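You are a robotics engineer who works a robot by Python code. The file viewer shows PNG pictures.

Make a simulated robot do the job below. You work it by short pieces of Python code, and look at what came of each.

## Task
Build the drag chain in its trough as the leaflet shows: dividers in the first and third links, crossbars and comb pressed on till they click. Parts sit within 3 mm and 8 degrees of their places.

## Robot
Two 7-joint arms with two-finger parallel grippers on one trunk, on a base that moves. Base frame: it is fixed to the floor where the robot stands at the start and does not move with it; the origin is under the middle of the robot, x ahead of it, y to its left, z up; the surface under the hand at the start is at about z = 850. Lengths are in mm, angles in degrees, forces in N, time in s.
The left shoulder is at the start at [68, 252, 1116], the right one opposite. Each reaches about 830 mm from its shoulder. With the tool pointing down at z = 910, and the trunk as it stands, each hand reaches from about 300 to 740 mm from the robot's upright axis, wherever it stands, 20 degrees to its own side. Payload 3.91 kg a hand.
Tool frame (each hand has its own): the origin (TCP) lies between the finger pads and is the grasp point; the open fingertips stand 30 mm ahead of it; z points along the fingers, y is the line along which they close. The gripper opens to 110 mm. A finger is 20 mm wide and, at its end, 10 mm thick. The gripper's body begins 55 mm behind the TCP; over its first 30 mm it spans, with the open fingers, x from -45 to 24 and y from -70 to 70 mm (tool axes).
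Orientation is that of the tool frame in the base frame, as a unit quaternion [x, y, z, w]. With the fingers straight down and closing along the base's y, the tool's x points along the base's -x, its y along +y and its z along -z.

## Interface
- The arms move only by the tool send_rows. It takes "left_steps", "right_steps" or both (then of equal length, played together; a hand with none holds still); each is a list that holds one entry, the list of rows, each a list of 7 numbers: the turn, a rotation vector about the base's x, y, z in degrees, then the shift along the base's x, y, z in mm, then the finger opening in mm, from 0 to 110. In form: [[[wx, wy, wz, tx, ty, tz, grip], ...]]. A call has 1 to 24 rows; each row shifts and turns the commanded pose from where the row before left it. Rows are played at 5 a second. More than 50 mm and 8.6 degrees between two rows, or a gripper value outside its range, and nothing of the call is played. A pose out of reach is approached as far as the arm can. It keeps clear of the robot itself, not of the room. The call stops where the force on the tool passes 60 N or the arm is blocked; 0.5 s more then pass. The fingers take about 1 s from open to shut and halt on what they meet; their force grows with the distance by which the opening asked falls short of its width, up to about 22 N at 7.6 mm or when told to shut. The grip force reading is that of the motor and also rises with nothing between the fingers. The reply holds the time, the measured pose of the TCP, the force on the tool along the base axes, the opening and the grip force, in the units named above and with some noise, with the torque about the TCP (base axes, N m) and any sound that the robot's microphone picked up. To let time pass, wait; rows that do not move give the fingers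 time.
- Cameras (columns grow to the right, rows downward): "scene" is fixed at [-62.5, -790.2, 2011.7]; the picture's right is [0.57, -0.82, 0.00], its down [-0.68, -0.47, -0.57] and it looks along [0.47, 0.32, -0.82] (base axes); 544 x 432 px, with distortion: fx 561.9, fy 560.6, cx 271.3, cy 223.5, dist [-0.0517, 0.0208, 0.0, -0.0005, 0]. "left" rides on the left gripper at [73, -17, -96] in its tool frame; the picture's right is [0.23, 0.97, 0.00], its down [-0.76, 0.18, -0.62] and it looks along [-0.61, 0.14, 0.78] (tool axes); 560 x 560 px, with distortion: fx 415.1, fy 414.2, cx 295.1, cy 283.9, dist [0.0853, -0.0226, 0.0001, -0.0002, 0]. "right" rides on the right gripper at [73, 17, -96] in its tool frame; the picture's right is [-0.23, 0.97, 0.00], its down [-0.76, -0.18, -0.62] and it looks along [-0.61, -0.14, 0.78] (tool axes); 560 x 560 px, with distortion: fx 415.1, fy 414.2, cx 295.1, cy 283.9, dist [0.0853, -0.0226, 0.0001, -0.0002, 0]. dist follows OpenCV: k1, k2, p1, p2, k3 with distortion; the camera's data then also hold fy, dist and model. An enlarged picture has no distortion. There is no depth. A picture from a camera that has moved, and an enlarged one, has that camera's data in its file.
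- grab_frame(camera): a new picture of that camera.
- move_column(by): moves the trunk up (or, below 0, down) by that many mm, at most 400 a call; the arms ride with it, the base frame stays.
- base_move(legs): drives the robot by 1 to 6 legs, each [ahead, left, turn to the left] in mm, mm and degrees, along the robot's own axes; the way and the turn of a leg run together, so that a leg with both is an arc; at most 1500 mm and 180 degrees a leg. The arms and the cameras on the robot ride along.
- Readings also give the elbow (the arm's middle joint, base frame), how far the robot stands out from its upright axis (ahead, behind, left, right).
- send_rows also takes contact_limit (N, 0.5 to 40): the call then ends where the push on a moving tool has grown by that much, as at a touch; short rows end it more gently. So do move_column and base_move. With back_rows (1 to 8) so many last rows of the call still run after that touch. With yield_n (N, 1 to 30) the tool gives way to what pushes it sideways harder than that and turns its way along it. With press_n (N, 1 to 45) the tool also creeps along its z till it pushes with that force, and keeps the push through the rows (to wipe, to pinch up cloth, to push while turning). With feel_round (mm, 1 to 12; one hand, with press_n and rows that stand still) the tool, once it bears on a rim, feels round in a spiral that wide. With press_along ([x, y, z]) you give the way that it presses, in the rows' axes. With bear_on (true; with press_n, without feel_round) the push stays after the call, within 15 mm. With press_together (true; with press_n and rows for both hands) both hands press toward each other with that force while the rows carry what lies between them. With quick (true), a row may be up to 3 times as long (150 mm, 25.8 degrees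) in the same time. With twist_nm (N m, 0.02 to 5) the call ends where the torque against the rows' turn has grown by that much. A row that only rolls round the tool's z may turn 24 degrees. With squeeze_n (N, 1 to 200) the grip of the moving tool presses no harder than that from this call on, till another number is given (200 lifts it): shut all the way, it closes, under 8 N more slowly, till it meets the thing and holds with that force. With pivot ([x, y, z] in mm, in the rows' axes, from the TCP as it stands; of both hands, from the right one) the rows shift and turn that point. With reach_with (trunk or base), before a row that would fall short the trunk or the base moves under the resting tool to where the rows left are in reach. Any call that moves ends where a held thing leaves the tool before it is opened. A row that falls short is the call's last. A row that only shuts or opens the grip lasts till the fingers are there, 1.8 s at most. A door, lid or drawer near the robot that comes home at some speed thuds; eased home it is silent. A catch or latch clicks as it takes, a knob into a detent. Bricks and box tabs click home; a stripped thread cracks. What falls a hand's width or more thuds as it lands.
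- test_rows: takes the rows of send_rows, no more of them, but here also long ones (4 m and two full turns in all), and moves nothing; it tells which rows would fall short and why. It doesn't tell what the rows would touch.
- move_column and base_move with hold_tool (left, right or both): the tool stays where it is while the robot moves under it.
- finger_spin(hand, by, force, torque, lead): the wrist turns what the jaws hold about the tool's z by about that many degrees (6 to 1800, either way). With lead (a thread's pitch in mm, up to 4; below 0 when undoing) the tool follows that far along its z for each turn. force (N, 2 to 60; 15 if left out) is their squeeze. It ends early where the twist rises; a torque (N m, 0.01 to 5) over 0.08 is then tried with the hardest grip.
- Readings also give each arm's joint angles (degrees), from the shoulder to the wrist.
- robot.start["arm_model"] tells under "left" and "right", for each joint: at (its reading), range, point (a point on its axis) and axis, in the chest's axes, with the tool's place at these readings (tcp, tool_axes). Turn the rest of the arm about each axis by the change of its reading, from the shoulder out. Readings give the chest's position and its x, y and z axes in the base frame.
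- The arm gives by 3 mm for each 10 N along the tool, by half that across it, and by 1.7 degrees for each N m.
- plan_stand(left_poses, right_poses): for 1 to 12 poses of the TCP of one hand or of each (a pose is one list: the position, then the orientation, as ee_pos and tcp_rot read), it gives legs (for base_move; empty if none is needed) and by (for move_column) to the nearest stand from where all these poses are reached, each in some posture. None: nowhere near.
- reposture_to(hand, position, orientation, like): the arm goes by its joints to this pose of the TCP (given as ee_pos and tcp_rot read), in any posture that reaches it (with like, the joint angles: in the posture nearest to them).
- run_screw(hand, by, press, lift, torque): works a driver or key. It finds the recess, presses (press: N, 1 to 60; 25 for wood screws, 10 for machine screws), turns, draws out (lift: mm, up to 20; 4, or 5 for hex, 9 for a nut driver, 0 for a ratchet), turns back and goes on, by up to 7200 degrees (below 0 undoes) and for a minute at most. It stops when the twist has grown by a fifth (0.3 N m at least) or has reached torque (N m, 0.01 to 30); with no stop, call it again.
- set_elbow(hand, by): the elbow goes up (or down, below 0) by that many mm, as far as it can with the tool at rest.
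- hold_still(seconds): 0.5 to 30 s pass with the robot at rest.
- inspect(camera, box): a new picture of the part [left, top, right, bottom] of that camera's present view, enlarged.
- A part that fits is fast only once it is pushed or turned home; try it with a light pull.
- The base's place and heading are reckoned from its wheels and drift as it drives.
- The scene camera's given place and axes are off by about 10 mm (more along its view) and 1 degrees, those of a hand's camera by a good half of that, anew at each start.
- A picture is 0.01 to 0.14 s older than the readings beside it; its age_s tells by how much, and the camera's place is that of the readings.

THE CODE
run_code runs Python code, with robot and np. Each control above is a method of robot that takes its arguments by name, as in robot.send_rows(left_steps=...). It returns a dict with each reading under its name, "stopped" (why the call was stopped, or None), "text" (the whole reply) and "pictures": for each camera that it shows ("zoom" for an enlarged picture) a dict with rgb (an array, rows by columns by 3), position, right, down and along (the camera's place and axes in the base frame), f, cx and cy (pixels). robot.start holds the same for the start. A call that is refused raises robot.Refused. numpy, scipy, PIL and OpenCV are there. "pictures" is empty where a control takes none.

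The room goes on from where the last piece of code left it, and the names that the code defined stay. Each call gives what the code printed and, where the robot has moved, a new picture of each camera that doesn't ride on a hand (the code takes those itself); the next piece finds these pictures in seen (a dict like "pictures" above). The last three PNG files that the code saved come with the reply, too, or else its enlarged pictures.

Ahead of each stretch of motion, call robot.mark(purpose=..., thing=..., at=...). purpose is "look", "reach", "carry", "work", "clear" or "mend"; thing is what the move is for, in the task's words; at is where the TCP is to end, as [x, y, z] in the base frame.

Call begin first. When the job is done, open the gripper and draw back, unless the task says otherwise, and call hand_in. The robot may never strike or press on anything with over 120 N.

Request:
begin()

```text
The code runs in /workdir/runs/start0.
t: 0.0
left_ee_pos: [430.0, -31.1, 1205.0]
left_tcp_rot: [0.0, 1.0, 0.0, 0.001]
left_wrist_force: [0.6, 0.2, -0.6]
left_ft_torque: [0.0, 0.0, 0.03]
left_opening: 110.1
left_grip_force: 0.1
left_joint angles: [143.9, 3.2, -72.2, 77.0, 112.2, -112.8, 82.3]
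left_elbow: [365.2, 243.9, 1267.1]
right_ee_pos: [306.0, -305.8, 1147.1]
right_tcp_rot: [0.0, 1.0, 0.001, 0.001]
right_wrist_force: [1.0, -0.5, -0.3]
right_ft_torque: [-0.03, 0.02, 0.01]
right_opening: 110.0
right_grip_force: 0.1
right_joint angles: [33.0, 125.4, 27.9, 129.3, 137.0, -88.9, 46.5]
right_elbow: [82.3, -515.0, 1319.8]
trunk travel left (down, up): [-380.0, 134.0]
robot x, y, heading: [0.3, -1.4, -0.1]
stands out: [478.0, 298.0, 317.0, 595.0]
chest position: [50.1, 0.1, 1125.9]
chest axes: [[0.8782, 0.0, -0.4783], [0.0, 1.0, 0.0], [0.4783, 0.0, 0.8782]]
at 0 s; pictures: scene
```

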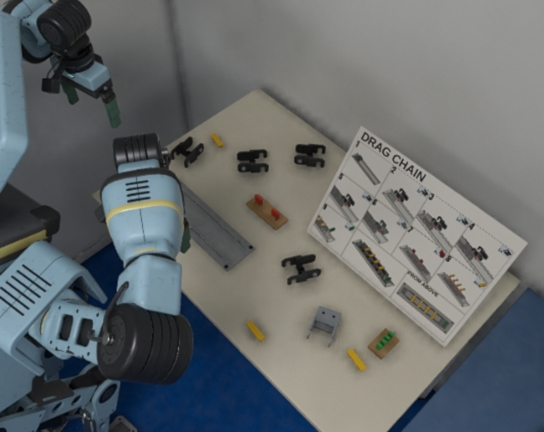

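```python
from PIL import Image
import cv2
def save(p,name):
    Image.fromarray(np.asarray(p['rgb']).astype(np.uint8)).save(name)
r=robot.inspect(camera="scene", box=[300,115,535,355])
print(r['text'])
z=r['pictures']['zoom']; print(z['rgb'].shape, {k:v for k,v in z.items() if k!='rgb'})
save(z,'leaf.png')
for c in ['left','right']:
    r=robot.grab_frame(camera=c); p=r['pictures'][c]; save(p,c+'.png'); print({k:v for k,v in p.items() if k!='rgb'})
print(robot.start.keys())
print(robot.start['arm_model'])
```

```text
1.79 times; it has an f, cx and cy of its own
(435, 544, 3) {'position': array([ -62.5, -790.2, 2011.7]), 'right': array([ 0.5714, -0.8207,  0.    ]), 'down': array([-0.6751, -0.4701, -0.5685]), 'along': array([ 0.4666,  0.3249, -0.8227]), 'f': 1003.4, 'cx': 32.6, 'cy': 196.6, 'age_s': 0.111}
{'position': array([ 357.8,  -49.8, 1302.1]), 'right': array([-0.2268,  0.9739, -0.0011]), 'down': array([0.763 , 0.1784, 0.6213]), 'along': array([ 0.6053,  0.1401, -0.7836]), 'f': 415.1, 'cx': 295.1, 'cy': 283.9, 'fy': 414.2, 'dist': array([ 0.0853, -0.0226,  0.0001, -0.0002,  0.    ]), 'model': 'radial', 'age_s': 0.042}
{'position': array([ 233.8, -289. , 1243.3]), 'right': array([2.257e-01, 9.742e-01, 3.000e-04]), 'down': array([ 0.762 , -0.1767,  0.623 ]), 'along': array([ 0.6069, -0.1405, -0.7822]), 'f': 415.1, 'cx': 295.1, 'cy': 283.9, 'fy': 414.2, 'dist': array([ 0.0853, -0.0226,  0.0001, -0.0002,  0.    ]), 'model': 'radial', 'age_s': 0.016}
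dict_keys(['stopped', 'text', 't', 'left_ee_pos', 'left_tcp_rot', 'left_wrist_force', 'left_ft_torque', 'left_opening', 'left_grip_force', 'left_joint angles', 'left_elbow', 'right_ee_pos', 'right_tcp_rot', 'right_wrist_force', 'right_ft_torque', 'right_opening', 'right_grip_force', 'right_joint angles', 'right_elbow', 'trunk travel left (down, up)', 'robot x, y, heading', 'stands out', 'chest position', 'chest axes', 'pictures', 'arm_model'])
{'left': {'at': [143.9, 3.2, -72.24, 76.96, 112.22, -112.78, 82.34], 'range': [[-66.0, 170.0], [-23.0, 147.0], [-147.0, 147.0], [2.0, 144.0], [-164.0, 164.0], [-115.0, 115.0], [-172.0, 172.0]], 'point': [[20.0, 182.0, 0.0], [20.0, 252.0, 0.0], [78.7, 257.6, 80.5], [209.3, 242.0, 275.1], [220.4, 160.3, 336.4], [204.4, -30.6, 419.7], [230.7, -30.6, 371.4]], 'axis': [[0.0, -1.0, 0.0], [-0.8079, 0.0, 0.5893], [-0.5883, -0.0558, -0.8067], [0.7795, -0.3045, -0.5474], [0.0768, 0.9138, -0.3989], [-0.8703, -0.1337, -0.474], [-0.4783, -0.0002, 0.8782]], 'slides': [False, False, False, False, False, False, False], 'tcp': [295.3, -30.6, 252.9], 'tool_axes': [[-0.8782, -0.0005, -0.4783], [-0.0005, 1.0, -0.0001], [0.4783, 0.0002, -0.8782]]}, 'right': {'at': [32.98, 125.44, 27.9, 129.3, 136.97, -88.86, 46.55], 'range': [[-66.0, 170.0], [-23.0, 147.0], [-147.0, 147.0], [2.0, 144.0], [-164.0, 164.0], [-115.0, 115.0], [-172.0, 172.0]], 'point': [[20.0, -182.0, 0.0], [20.0, -252.0, 0.0], [-11.5, -333.3, 48.6], [-69.0, -515.0, 185.9], [-6.0, -457.4, 243.1], [122.1, -305.7, 308.1], [148.4, -305.7, 259.9]], 'axis': [[0.0, -1.0, 0.0], [-0.8389, 0.0, -0.5443], [-0.3157, -0.8147, 0.4865], [-0.7844, 0.5125, 0.3493], [0.613, 0.726, 0.3115], [0.6375, -0.6875, 0.3477], [0.4788, -0.0001, -0.8779]], 'slides': [False, False, False, False, False, False, False], 'tcp':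 [213.1, -305.7, 141.3], 'tool_axes': [[-0.8779, -0.0003, -0.4788], [-0.0002, 1.0, -0.0002], [0.4788, -0.0001, -0.8779]]}}
at 0 s; pictures: leaf.png, left.png, right.png
```

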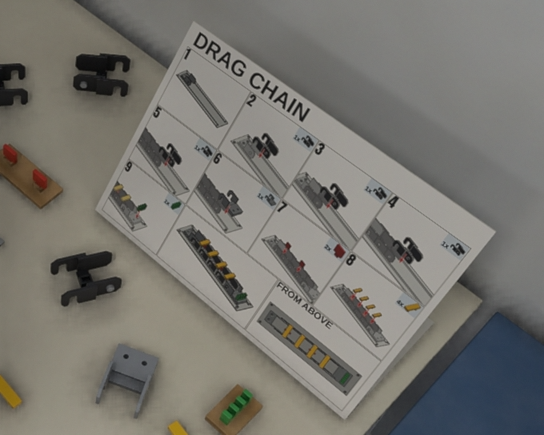

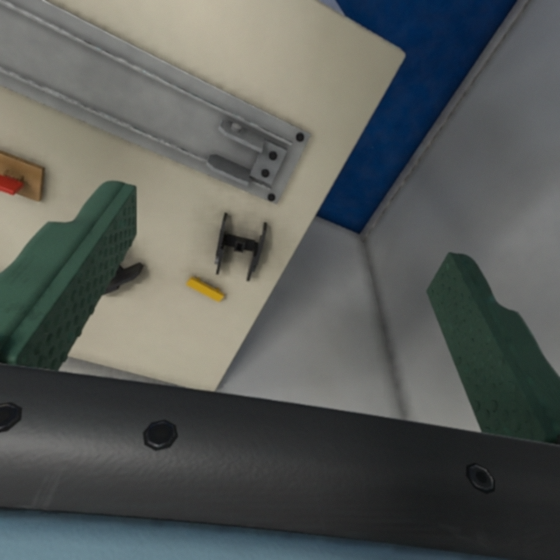

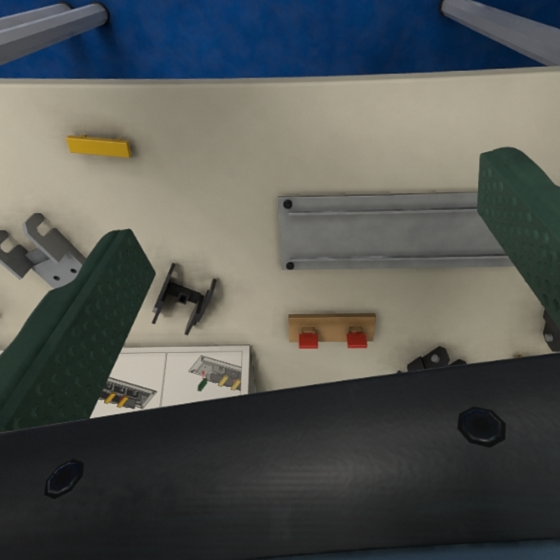

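```python
def zoom(cam,box,name=None,scale=2):
    r=robot.inspect(camera=cam, box=[int(b) for b in box]); z=r['pictures']['zoom']
    if name:
        im=Image.fromarray(z['rgb'].astype(np.uint8))
        im=im.resize((im.width*scale,im.height*scale),Image.LANCZOS); im.save(name)
    return z
def zc(cam,c,w,name=None,scale=2):
    h=w*0.8 if cam=='scene' else w
    return zoom(cam,[c[0]-w/2,c[1]-h/2,c[0]+w/2,c[1]+h/2],name,scale)
z1=zc('scene',(378,180),90,'a.png')
z2=zc('scene',(418,220),90,'b.png')
z3=zc('scene',(470,255),90,'c.png')
```

```text
at 0 s; pictures: a.png, b.png, c.png
```

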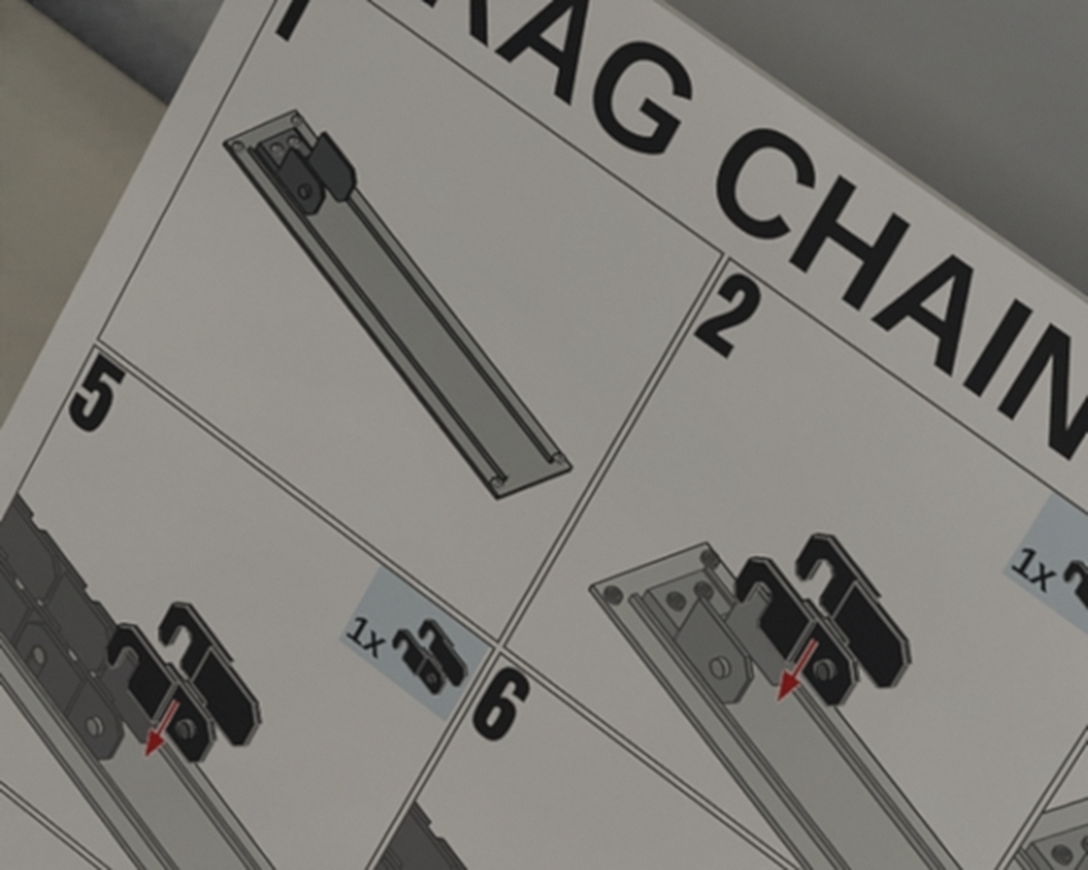

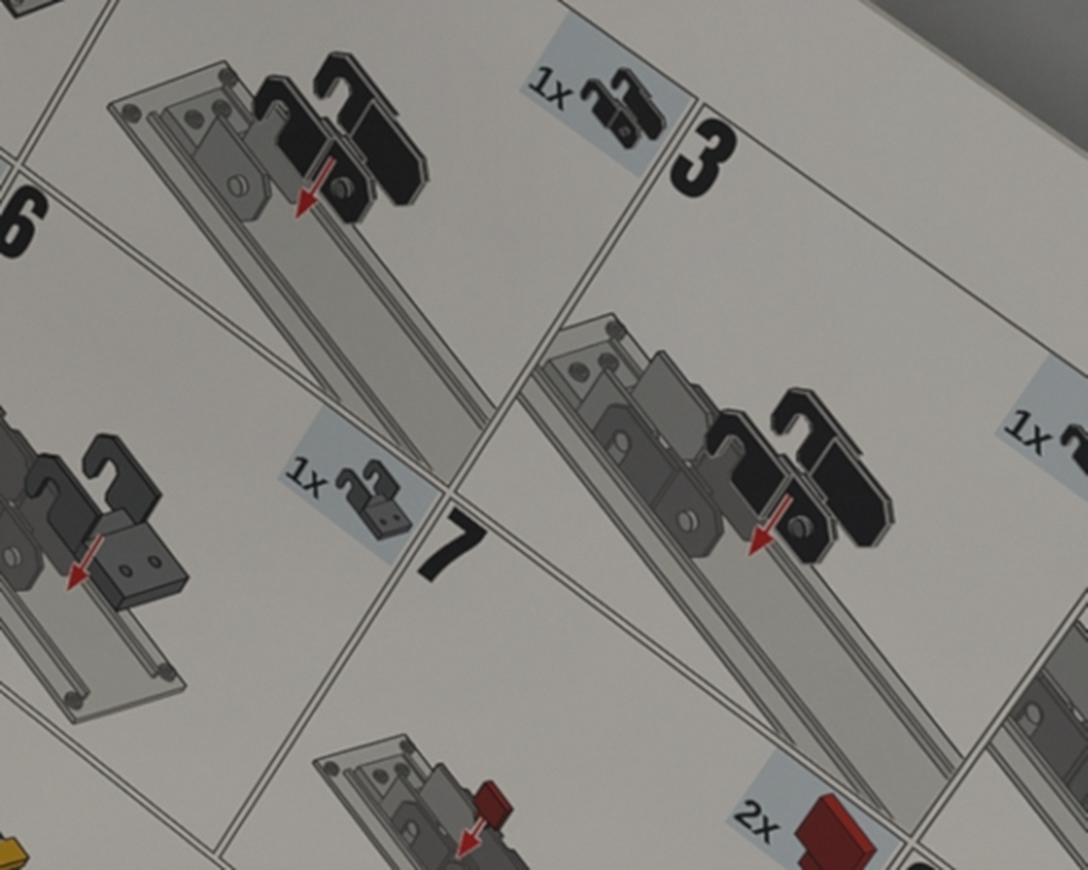

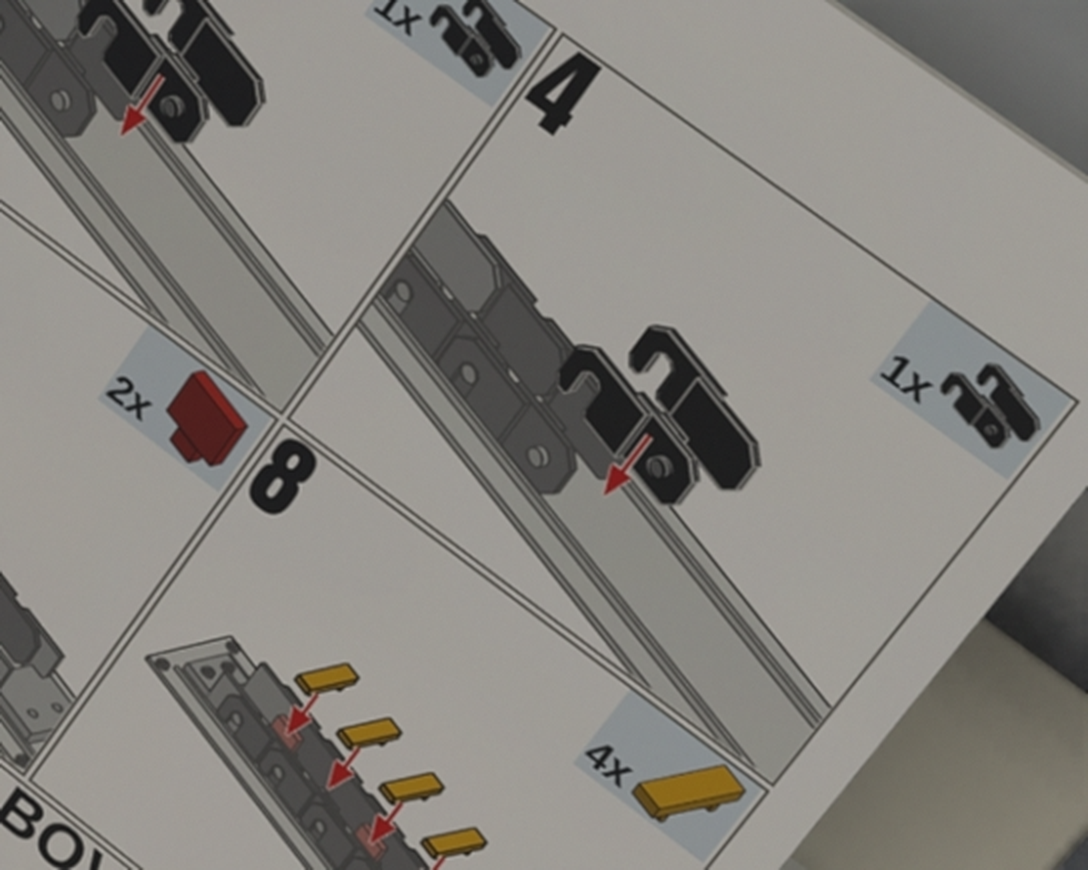

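```python
z4=zc('scene',(352,228),90,'a.png')
z5=zc('scene',(392,265),90,'b.png')
z6=zc('scene',(437,300),90,'c.png')
```

```text
at 0 s; pictures: a.png, b.png, c.png
```

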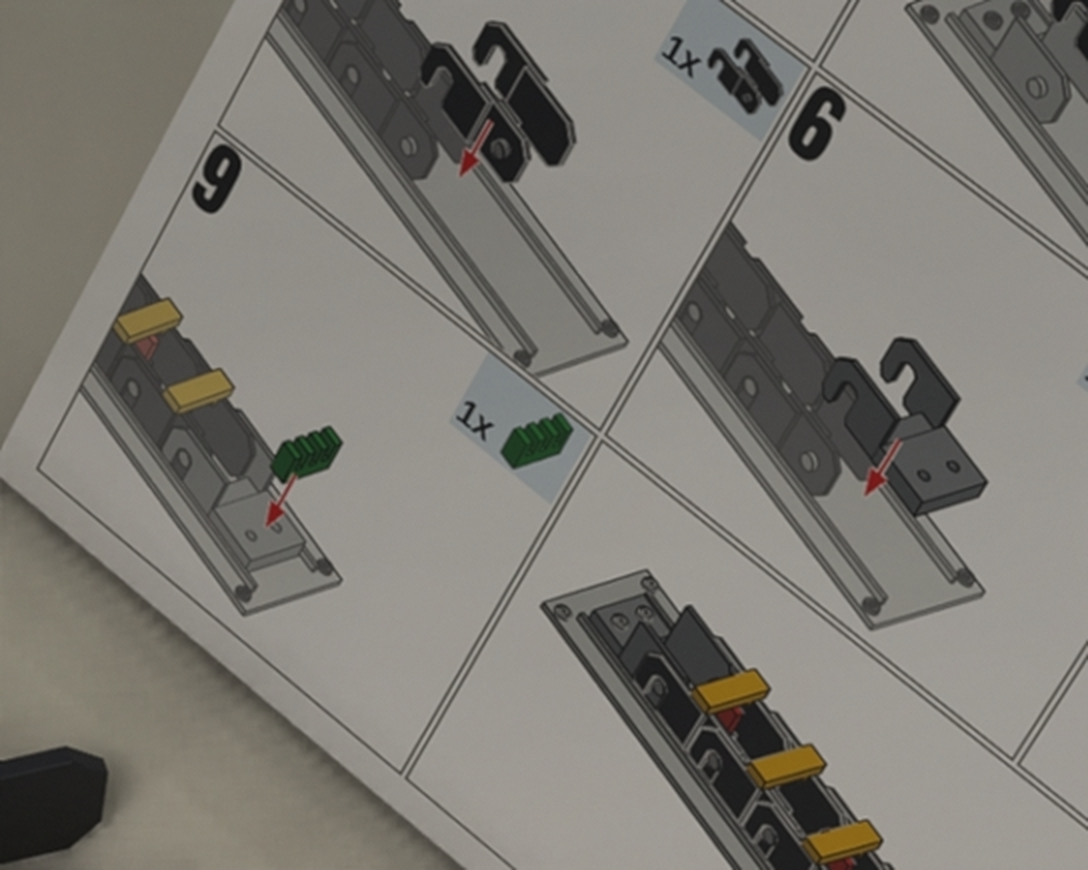

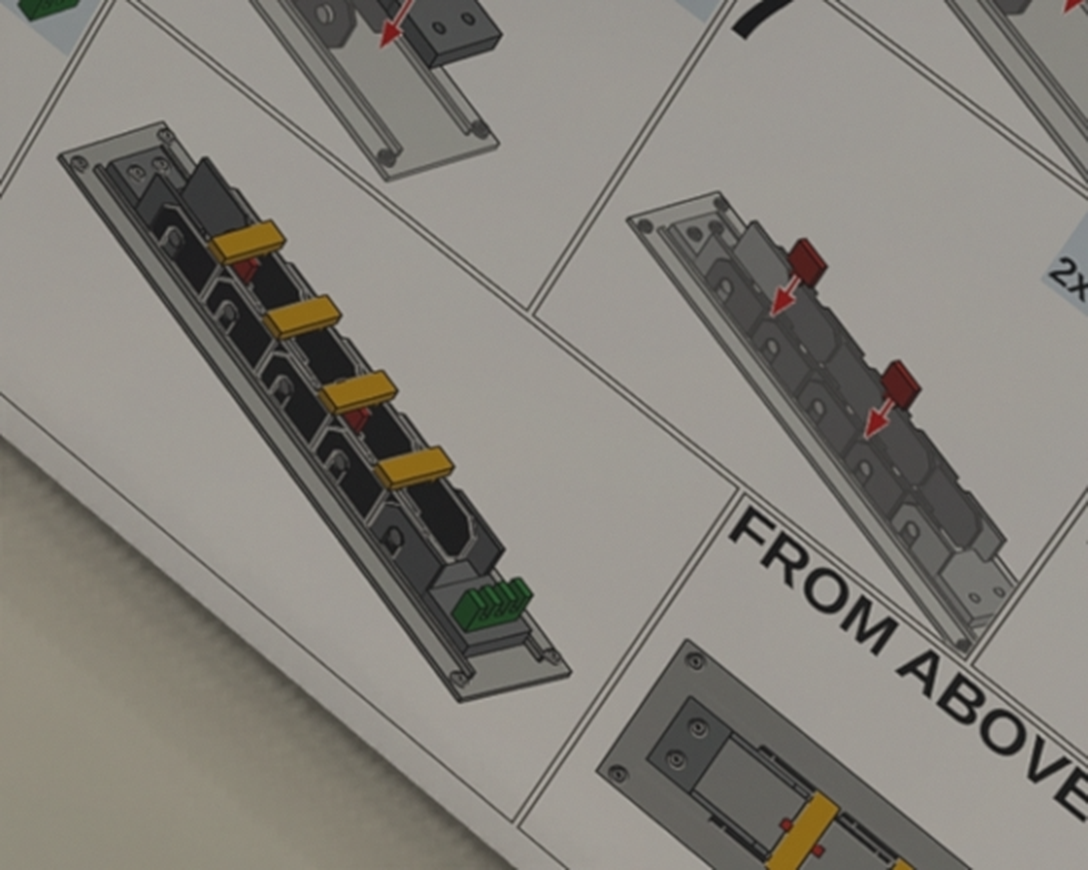

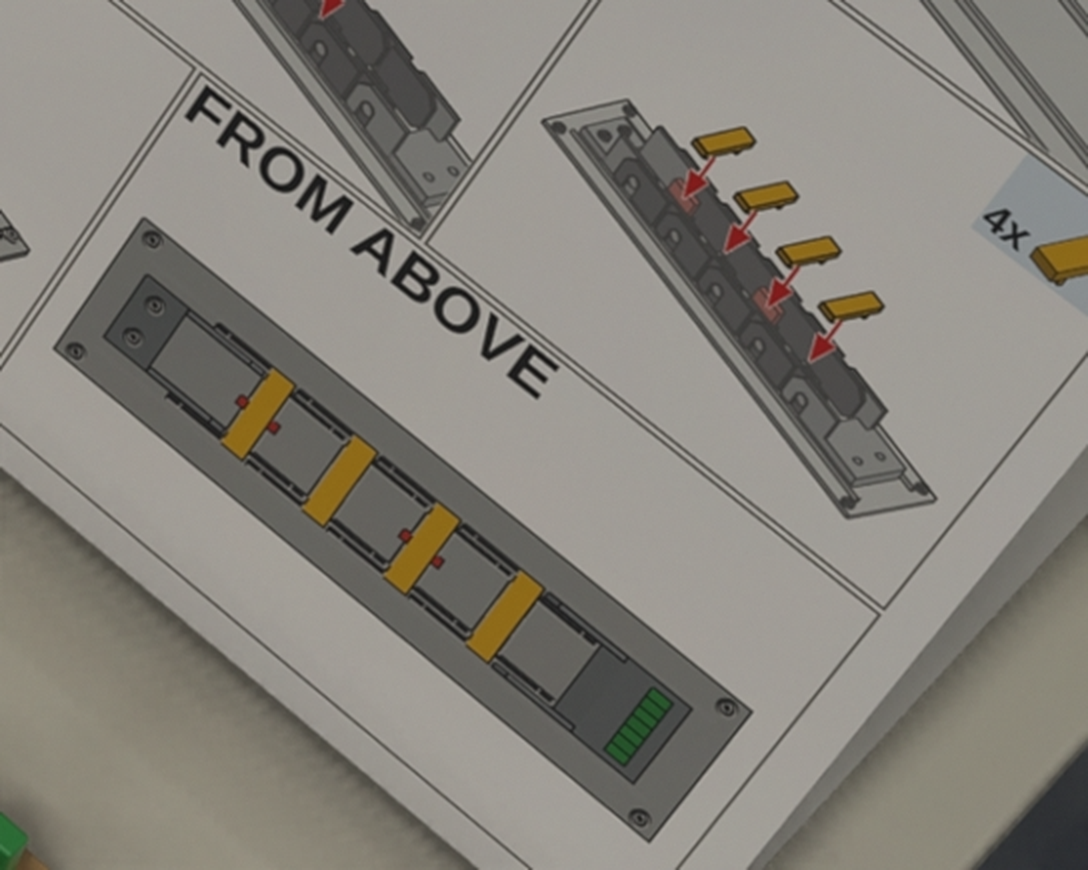

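```python
S={}
S['l1']=zc('scene',(200,155),90,'a.png')
S['l23']=zc('scene',(280,165),110,'b.png')
S['div']=zc('scene',(255,225),90,'c.png')
```

```text
at 0 s; pictures: a.png, b.png, c.png
```

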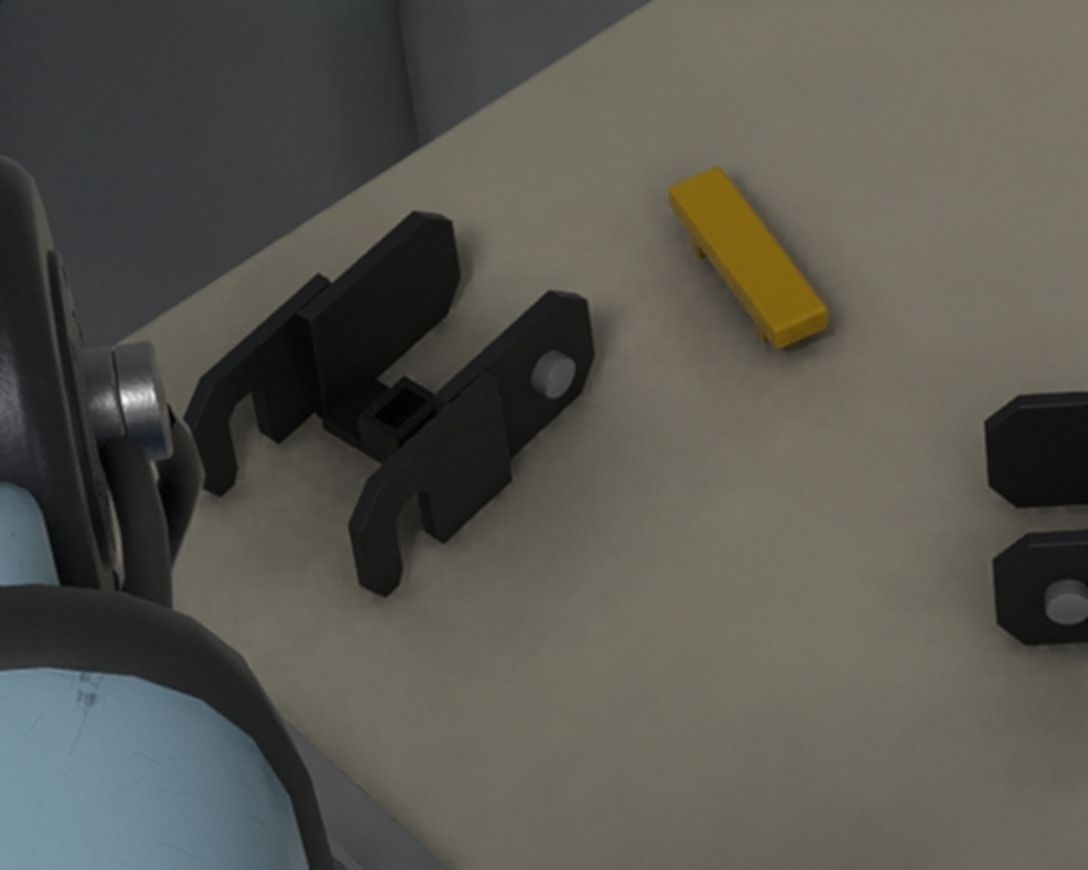

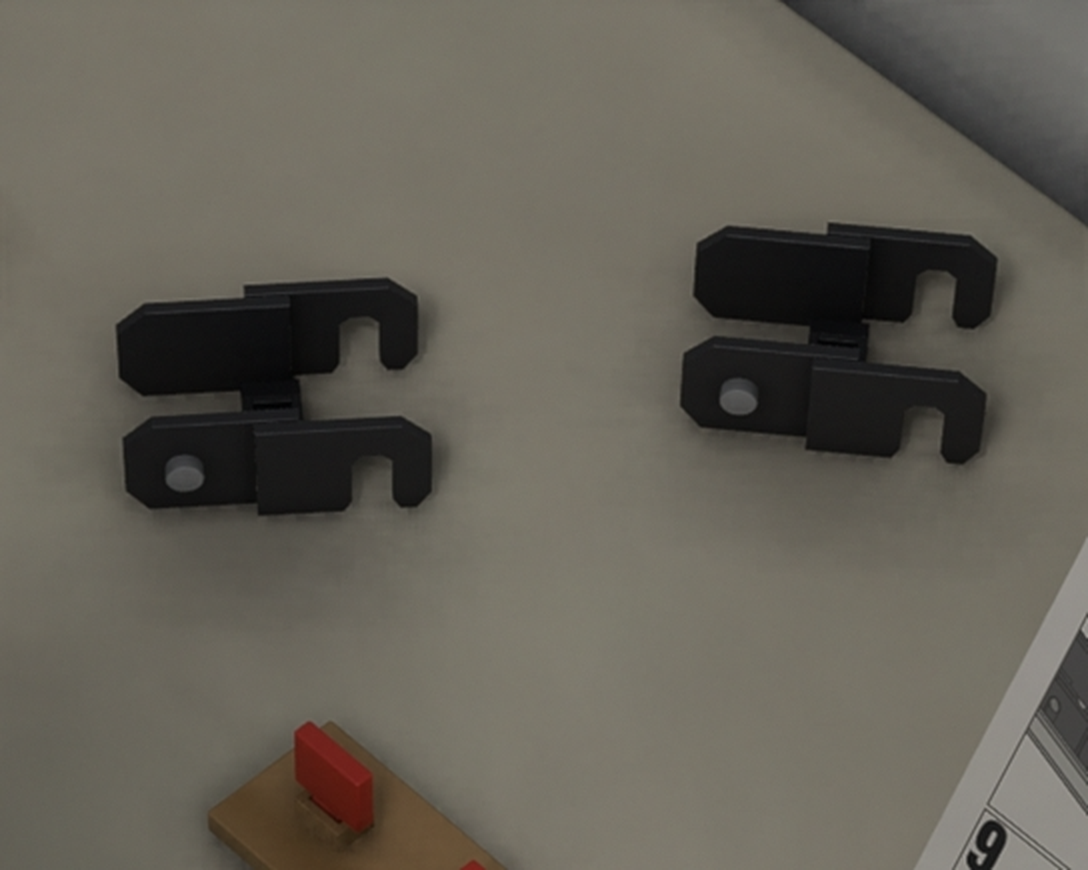

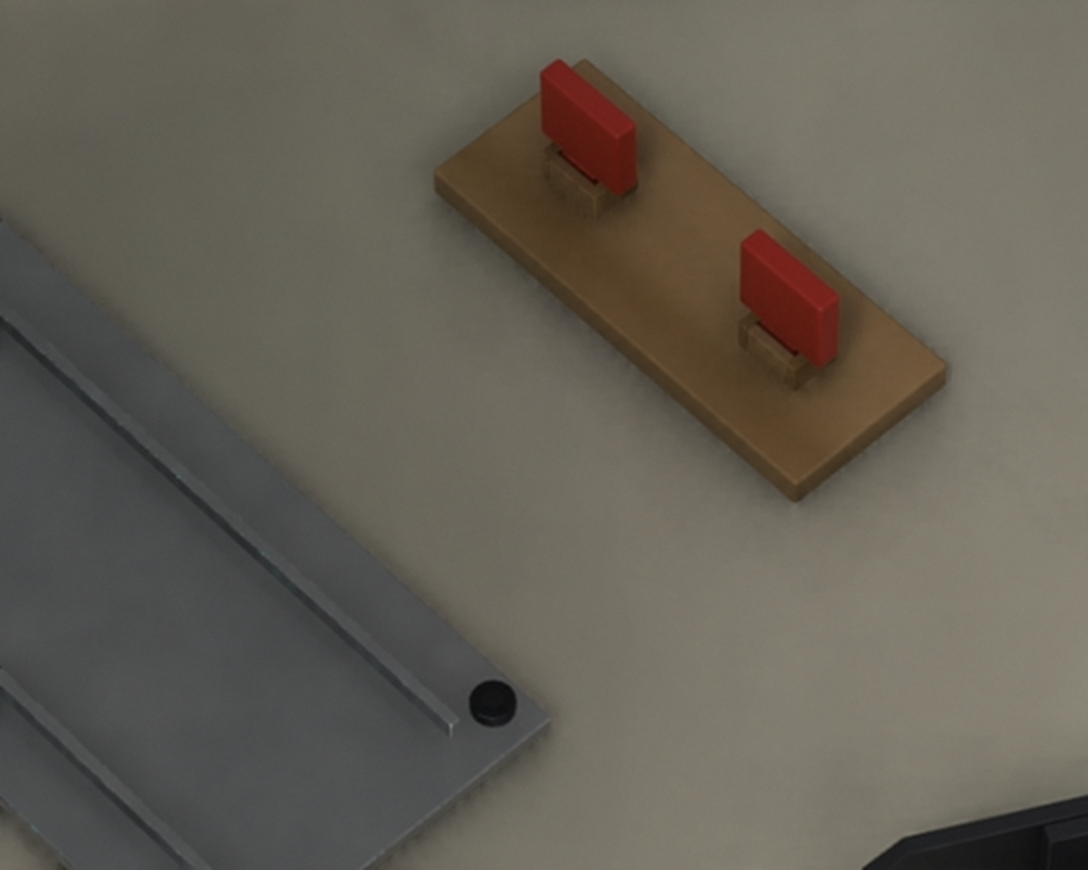

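```python
S['l4']=zc('scene',(300,270),90,'a.png')
S['end']=zc('scene',(355,340),110,'b.png')
S['cb']=zc('scene',(280,325),90,'c.png')
```

```text
at 0 s; pictures: a.png, b.png, c.png
```

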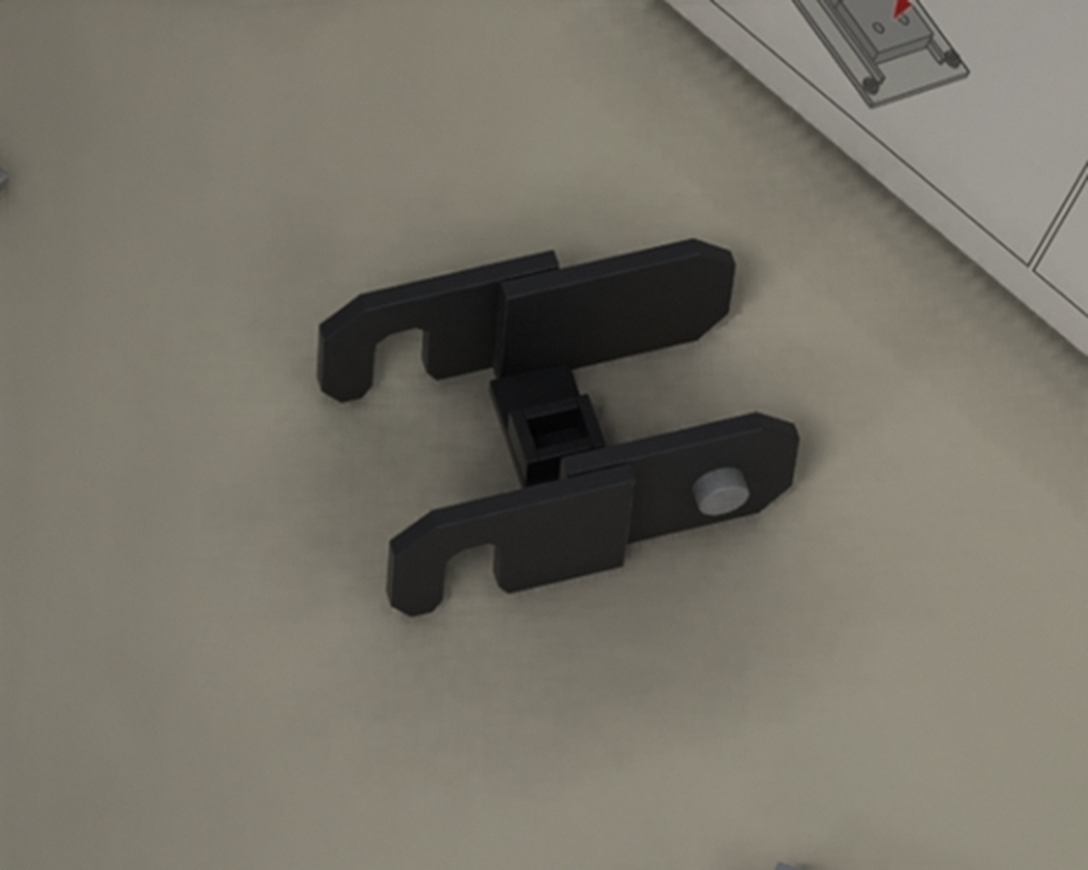

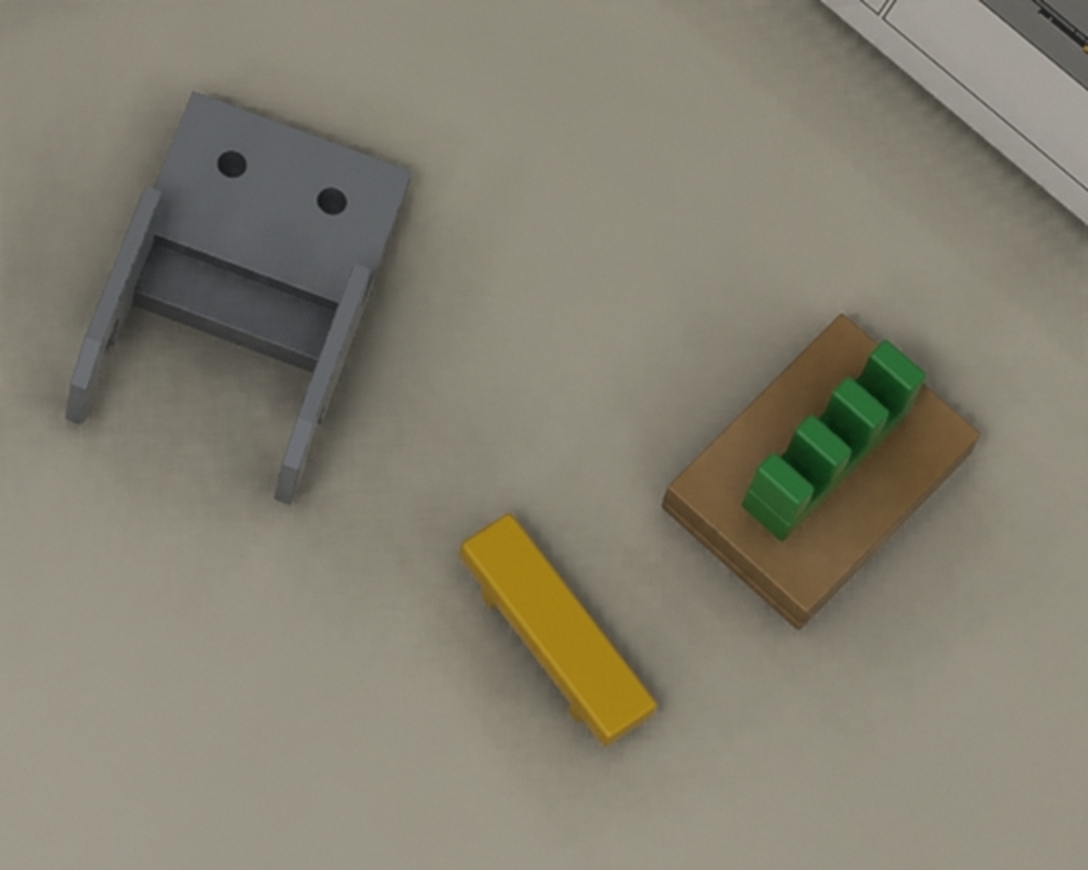

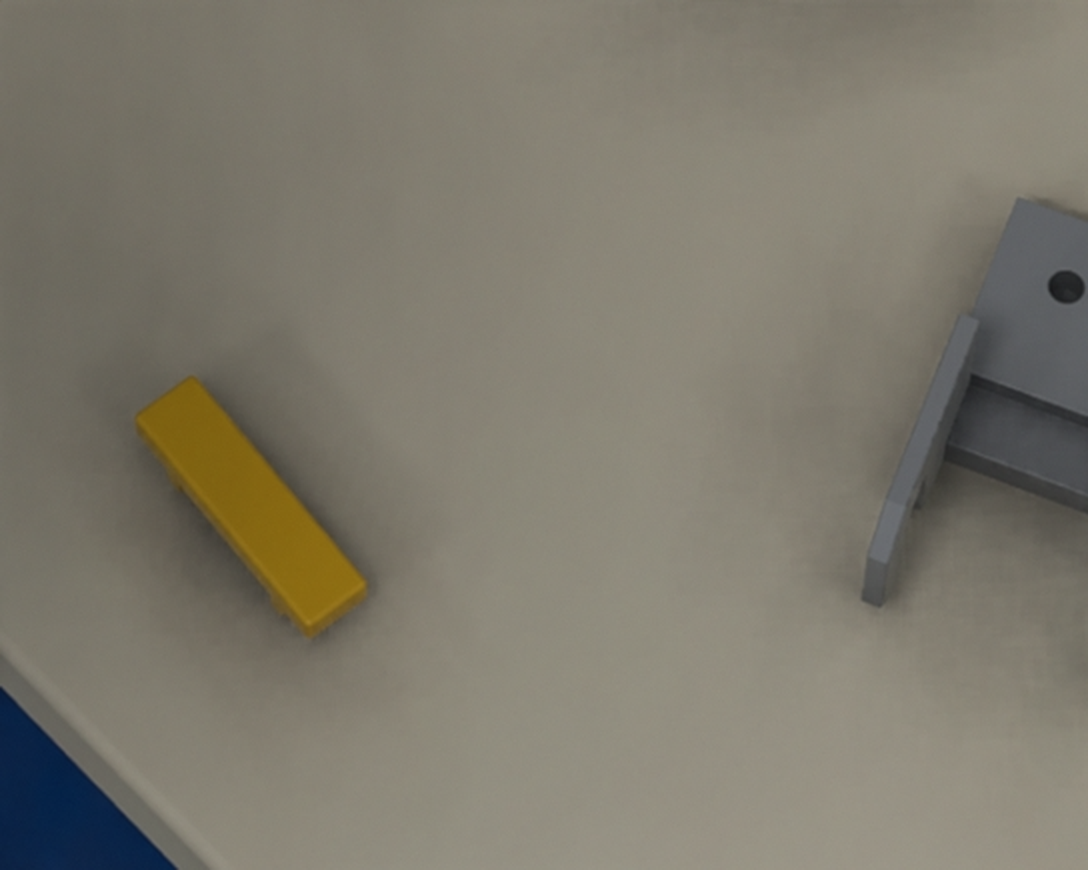

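```python
from scipy.spatial.transform import Rotation as Rot, Slerp
from scipy.optimize import least_squares
from PIL import ImageDraw
np.set_printoptions(precision=2,suppress=True,linewidth=160)
def camRK(p):
    R=np.array([p['right'],p['down'],p['along']],float)
    u,s,vt=np.linalg.svd(R); R=u@vt
    K=np.array([[p['f'],0,p['cx']],[0,p.get('fy',p['f']),p['cy']],[0,0,1.]])
    d=np.array(p.get('dist',np.zeros(5)),float)
    return R,np.array(p['position'],float),K,d
def proj(p,X):
    R,c,K,d=camRK(p); X=np.asarray(X,float); sh=X.shape[:-1]
    Y=(X.reshape(-1,3)-c)@R.T
    x=Y[:,0]/Y[:,2]; y=Y[:,1]/Y[:,2]; r2=x*x+y*y
    k=1+d[0]*r2+d[1]*r2*r2+d[4]*r2**3
    xd=x*k+2*d[2]*x*y+d[3]*(r2+2*x*x); yd=y*k+d[2]*(r2+2*y*y)+2*d[3]*x*y
    uv=np.stack([K[0,0]*xd+K[0,2],K[1,1]*yd+K[1,2]],-1)
    uv[(Y[:,2]<=0)|(r2>1.6)]=-1e4
    return uv.reshape(sh+(2,))
def ray(p,uv):
    R,c,K,d=camRK(p)
    n=cv2.undistortPoints(np.array(uv,float).reshape(-1,1,2),K,d).reshape(-1,2)
    v=np.c_[n,np.ones(len(n))]@R
    return c,v/np.linalg.norm(v,axis=1,keepdims=True)
def onz(p,uv,z):
    c,v=ray(p,uv); t=(z-c[2])/v[:,2]
    return np.squeeze(c+v*t[:,None])
def tri(obs):
    A=np.zeros((3,3));b=np.zeros(3); L=[]
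    for p,uv in obs:
        c,v=ray(p,uv); v=v[0]; M=np.eye(3)-np.outer(v,v); A+=M; b+=M@c; L.append((M,c))
    X=np.linalg.solve(A,b)
    return X,[round(float(np.linalg.norm(M@(X-c))),2) for M,c in L]
def ortho(p,x0,x1,y0,y1,z,s=1.0,grid=50,gain=1.0):
    # up = +x, left = +y
    xs=x1-(np.arange(int((x1-x0)*s))+.5)/s; ys=y1-(np.arange(int((y1-y0)*s))+.5)/s
    X,Y=np.meshgrid(xs,ys,indexing='ij')
    uv=proj(p,np.stack([X,Y,np.full_like(X,z)],-1)).astype(np.float32)
    im=cv2.remap(p['rgb'].astype(np.uint8),uv[...,0],uv[...,1],cv2.INTER_CUBIC)
    if gain!=1: im=(255*(im/255.)**(1/gain)).astype(np.uint8)
    im=Image.fromarray(im); d=ImageDraw.Draw(im,'RGBA')
    if grid:
        for x in np.arange(np.ceil(x0/grid)*grid,x1,grid):
            d.line([(0,(x1-x)*s),(im.width,(x1-x)*s)],fill=(0,255,255,70)); d.text((2,(x1-x)*s),str(int(x)),fill=(255,0,0))
        for y in np.arange(np.ceil(y0/grid)*grid,y1,grid):
            d.line([((y1-y)*s,0),((y1-y)*s,im.height)],fill=(0,255,255,70)); d.text(((y1-y)*s,2),str(int(y)),fill=(255,0,0))
    return im
P0={c:robot.grab_frame(camera=c)['pictures'][c] for c in ['scene','left','right']}
for c,n in zip(['scene','left','right'],'abc'):
    ortho(P0[c],200,850,-850,250,850,1.0).save(n+'.png')
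```

```text
at 0 s; pictures: a.png, b.png, c.png
```

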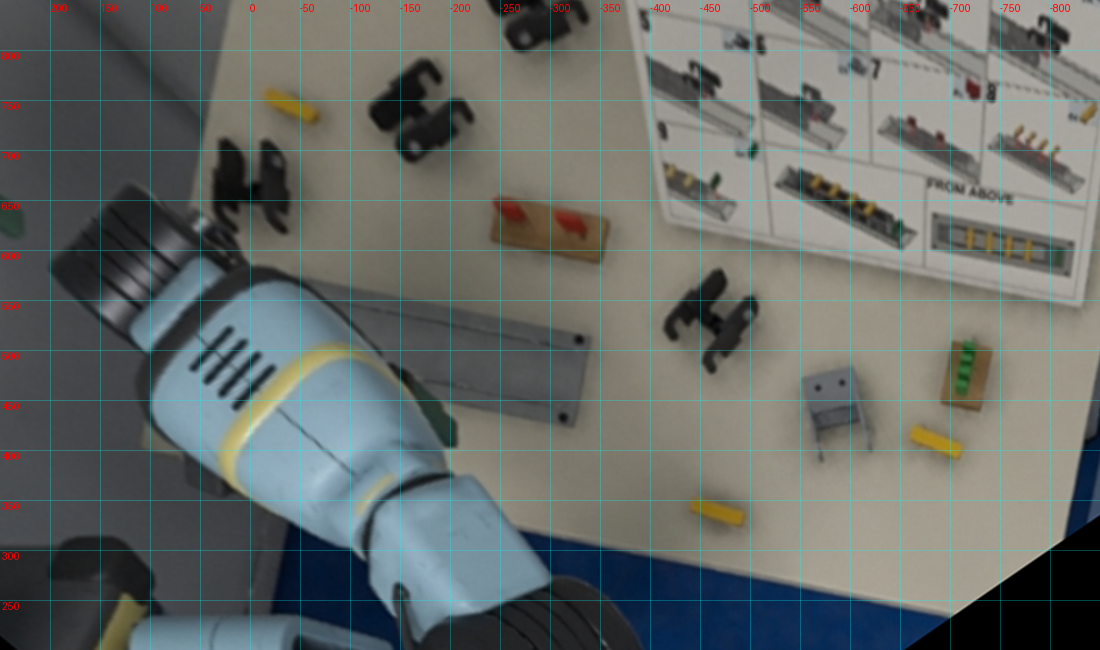

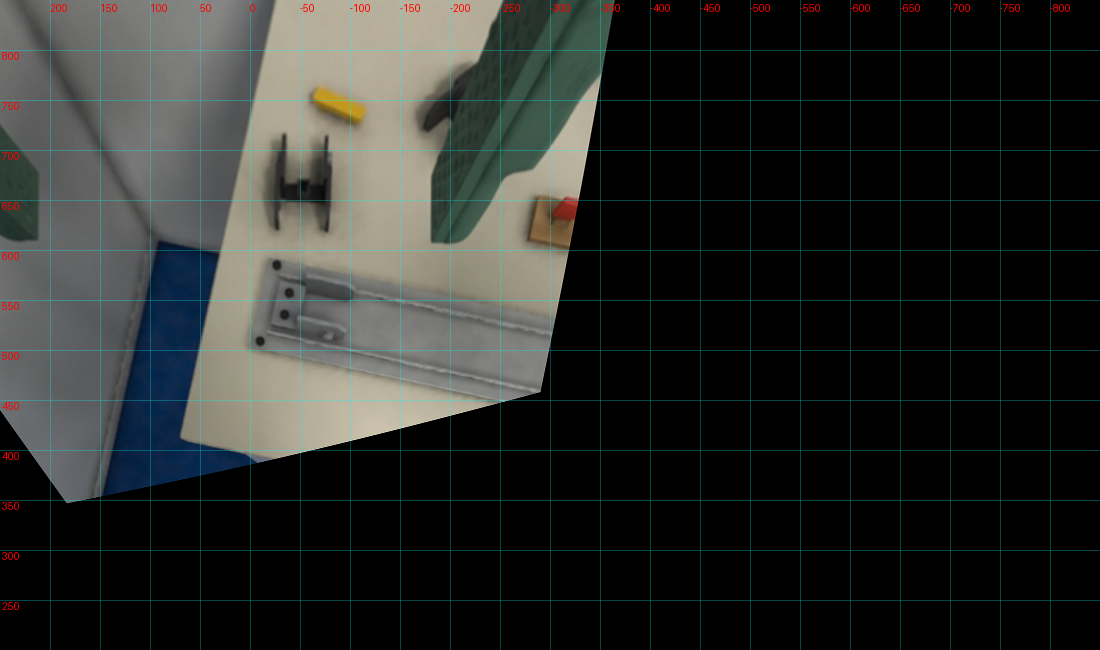

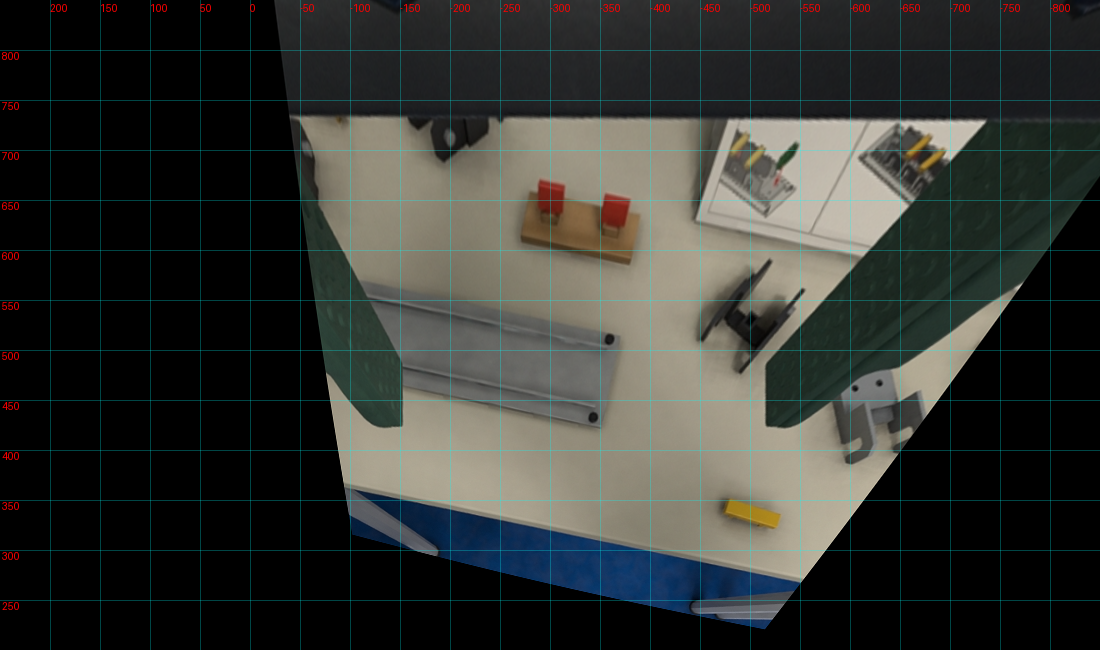

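```python
zc('scene',(150,210),180,'a.png')
zc('scene',(290,130),180,'b.png')
zc('scene',(420,352),200,'c.png')
```

```text
at 0 s; pictures: a.png, b.png, c.png
```

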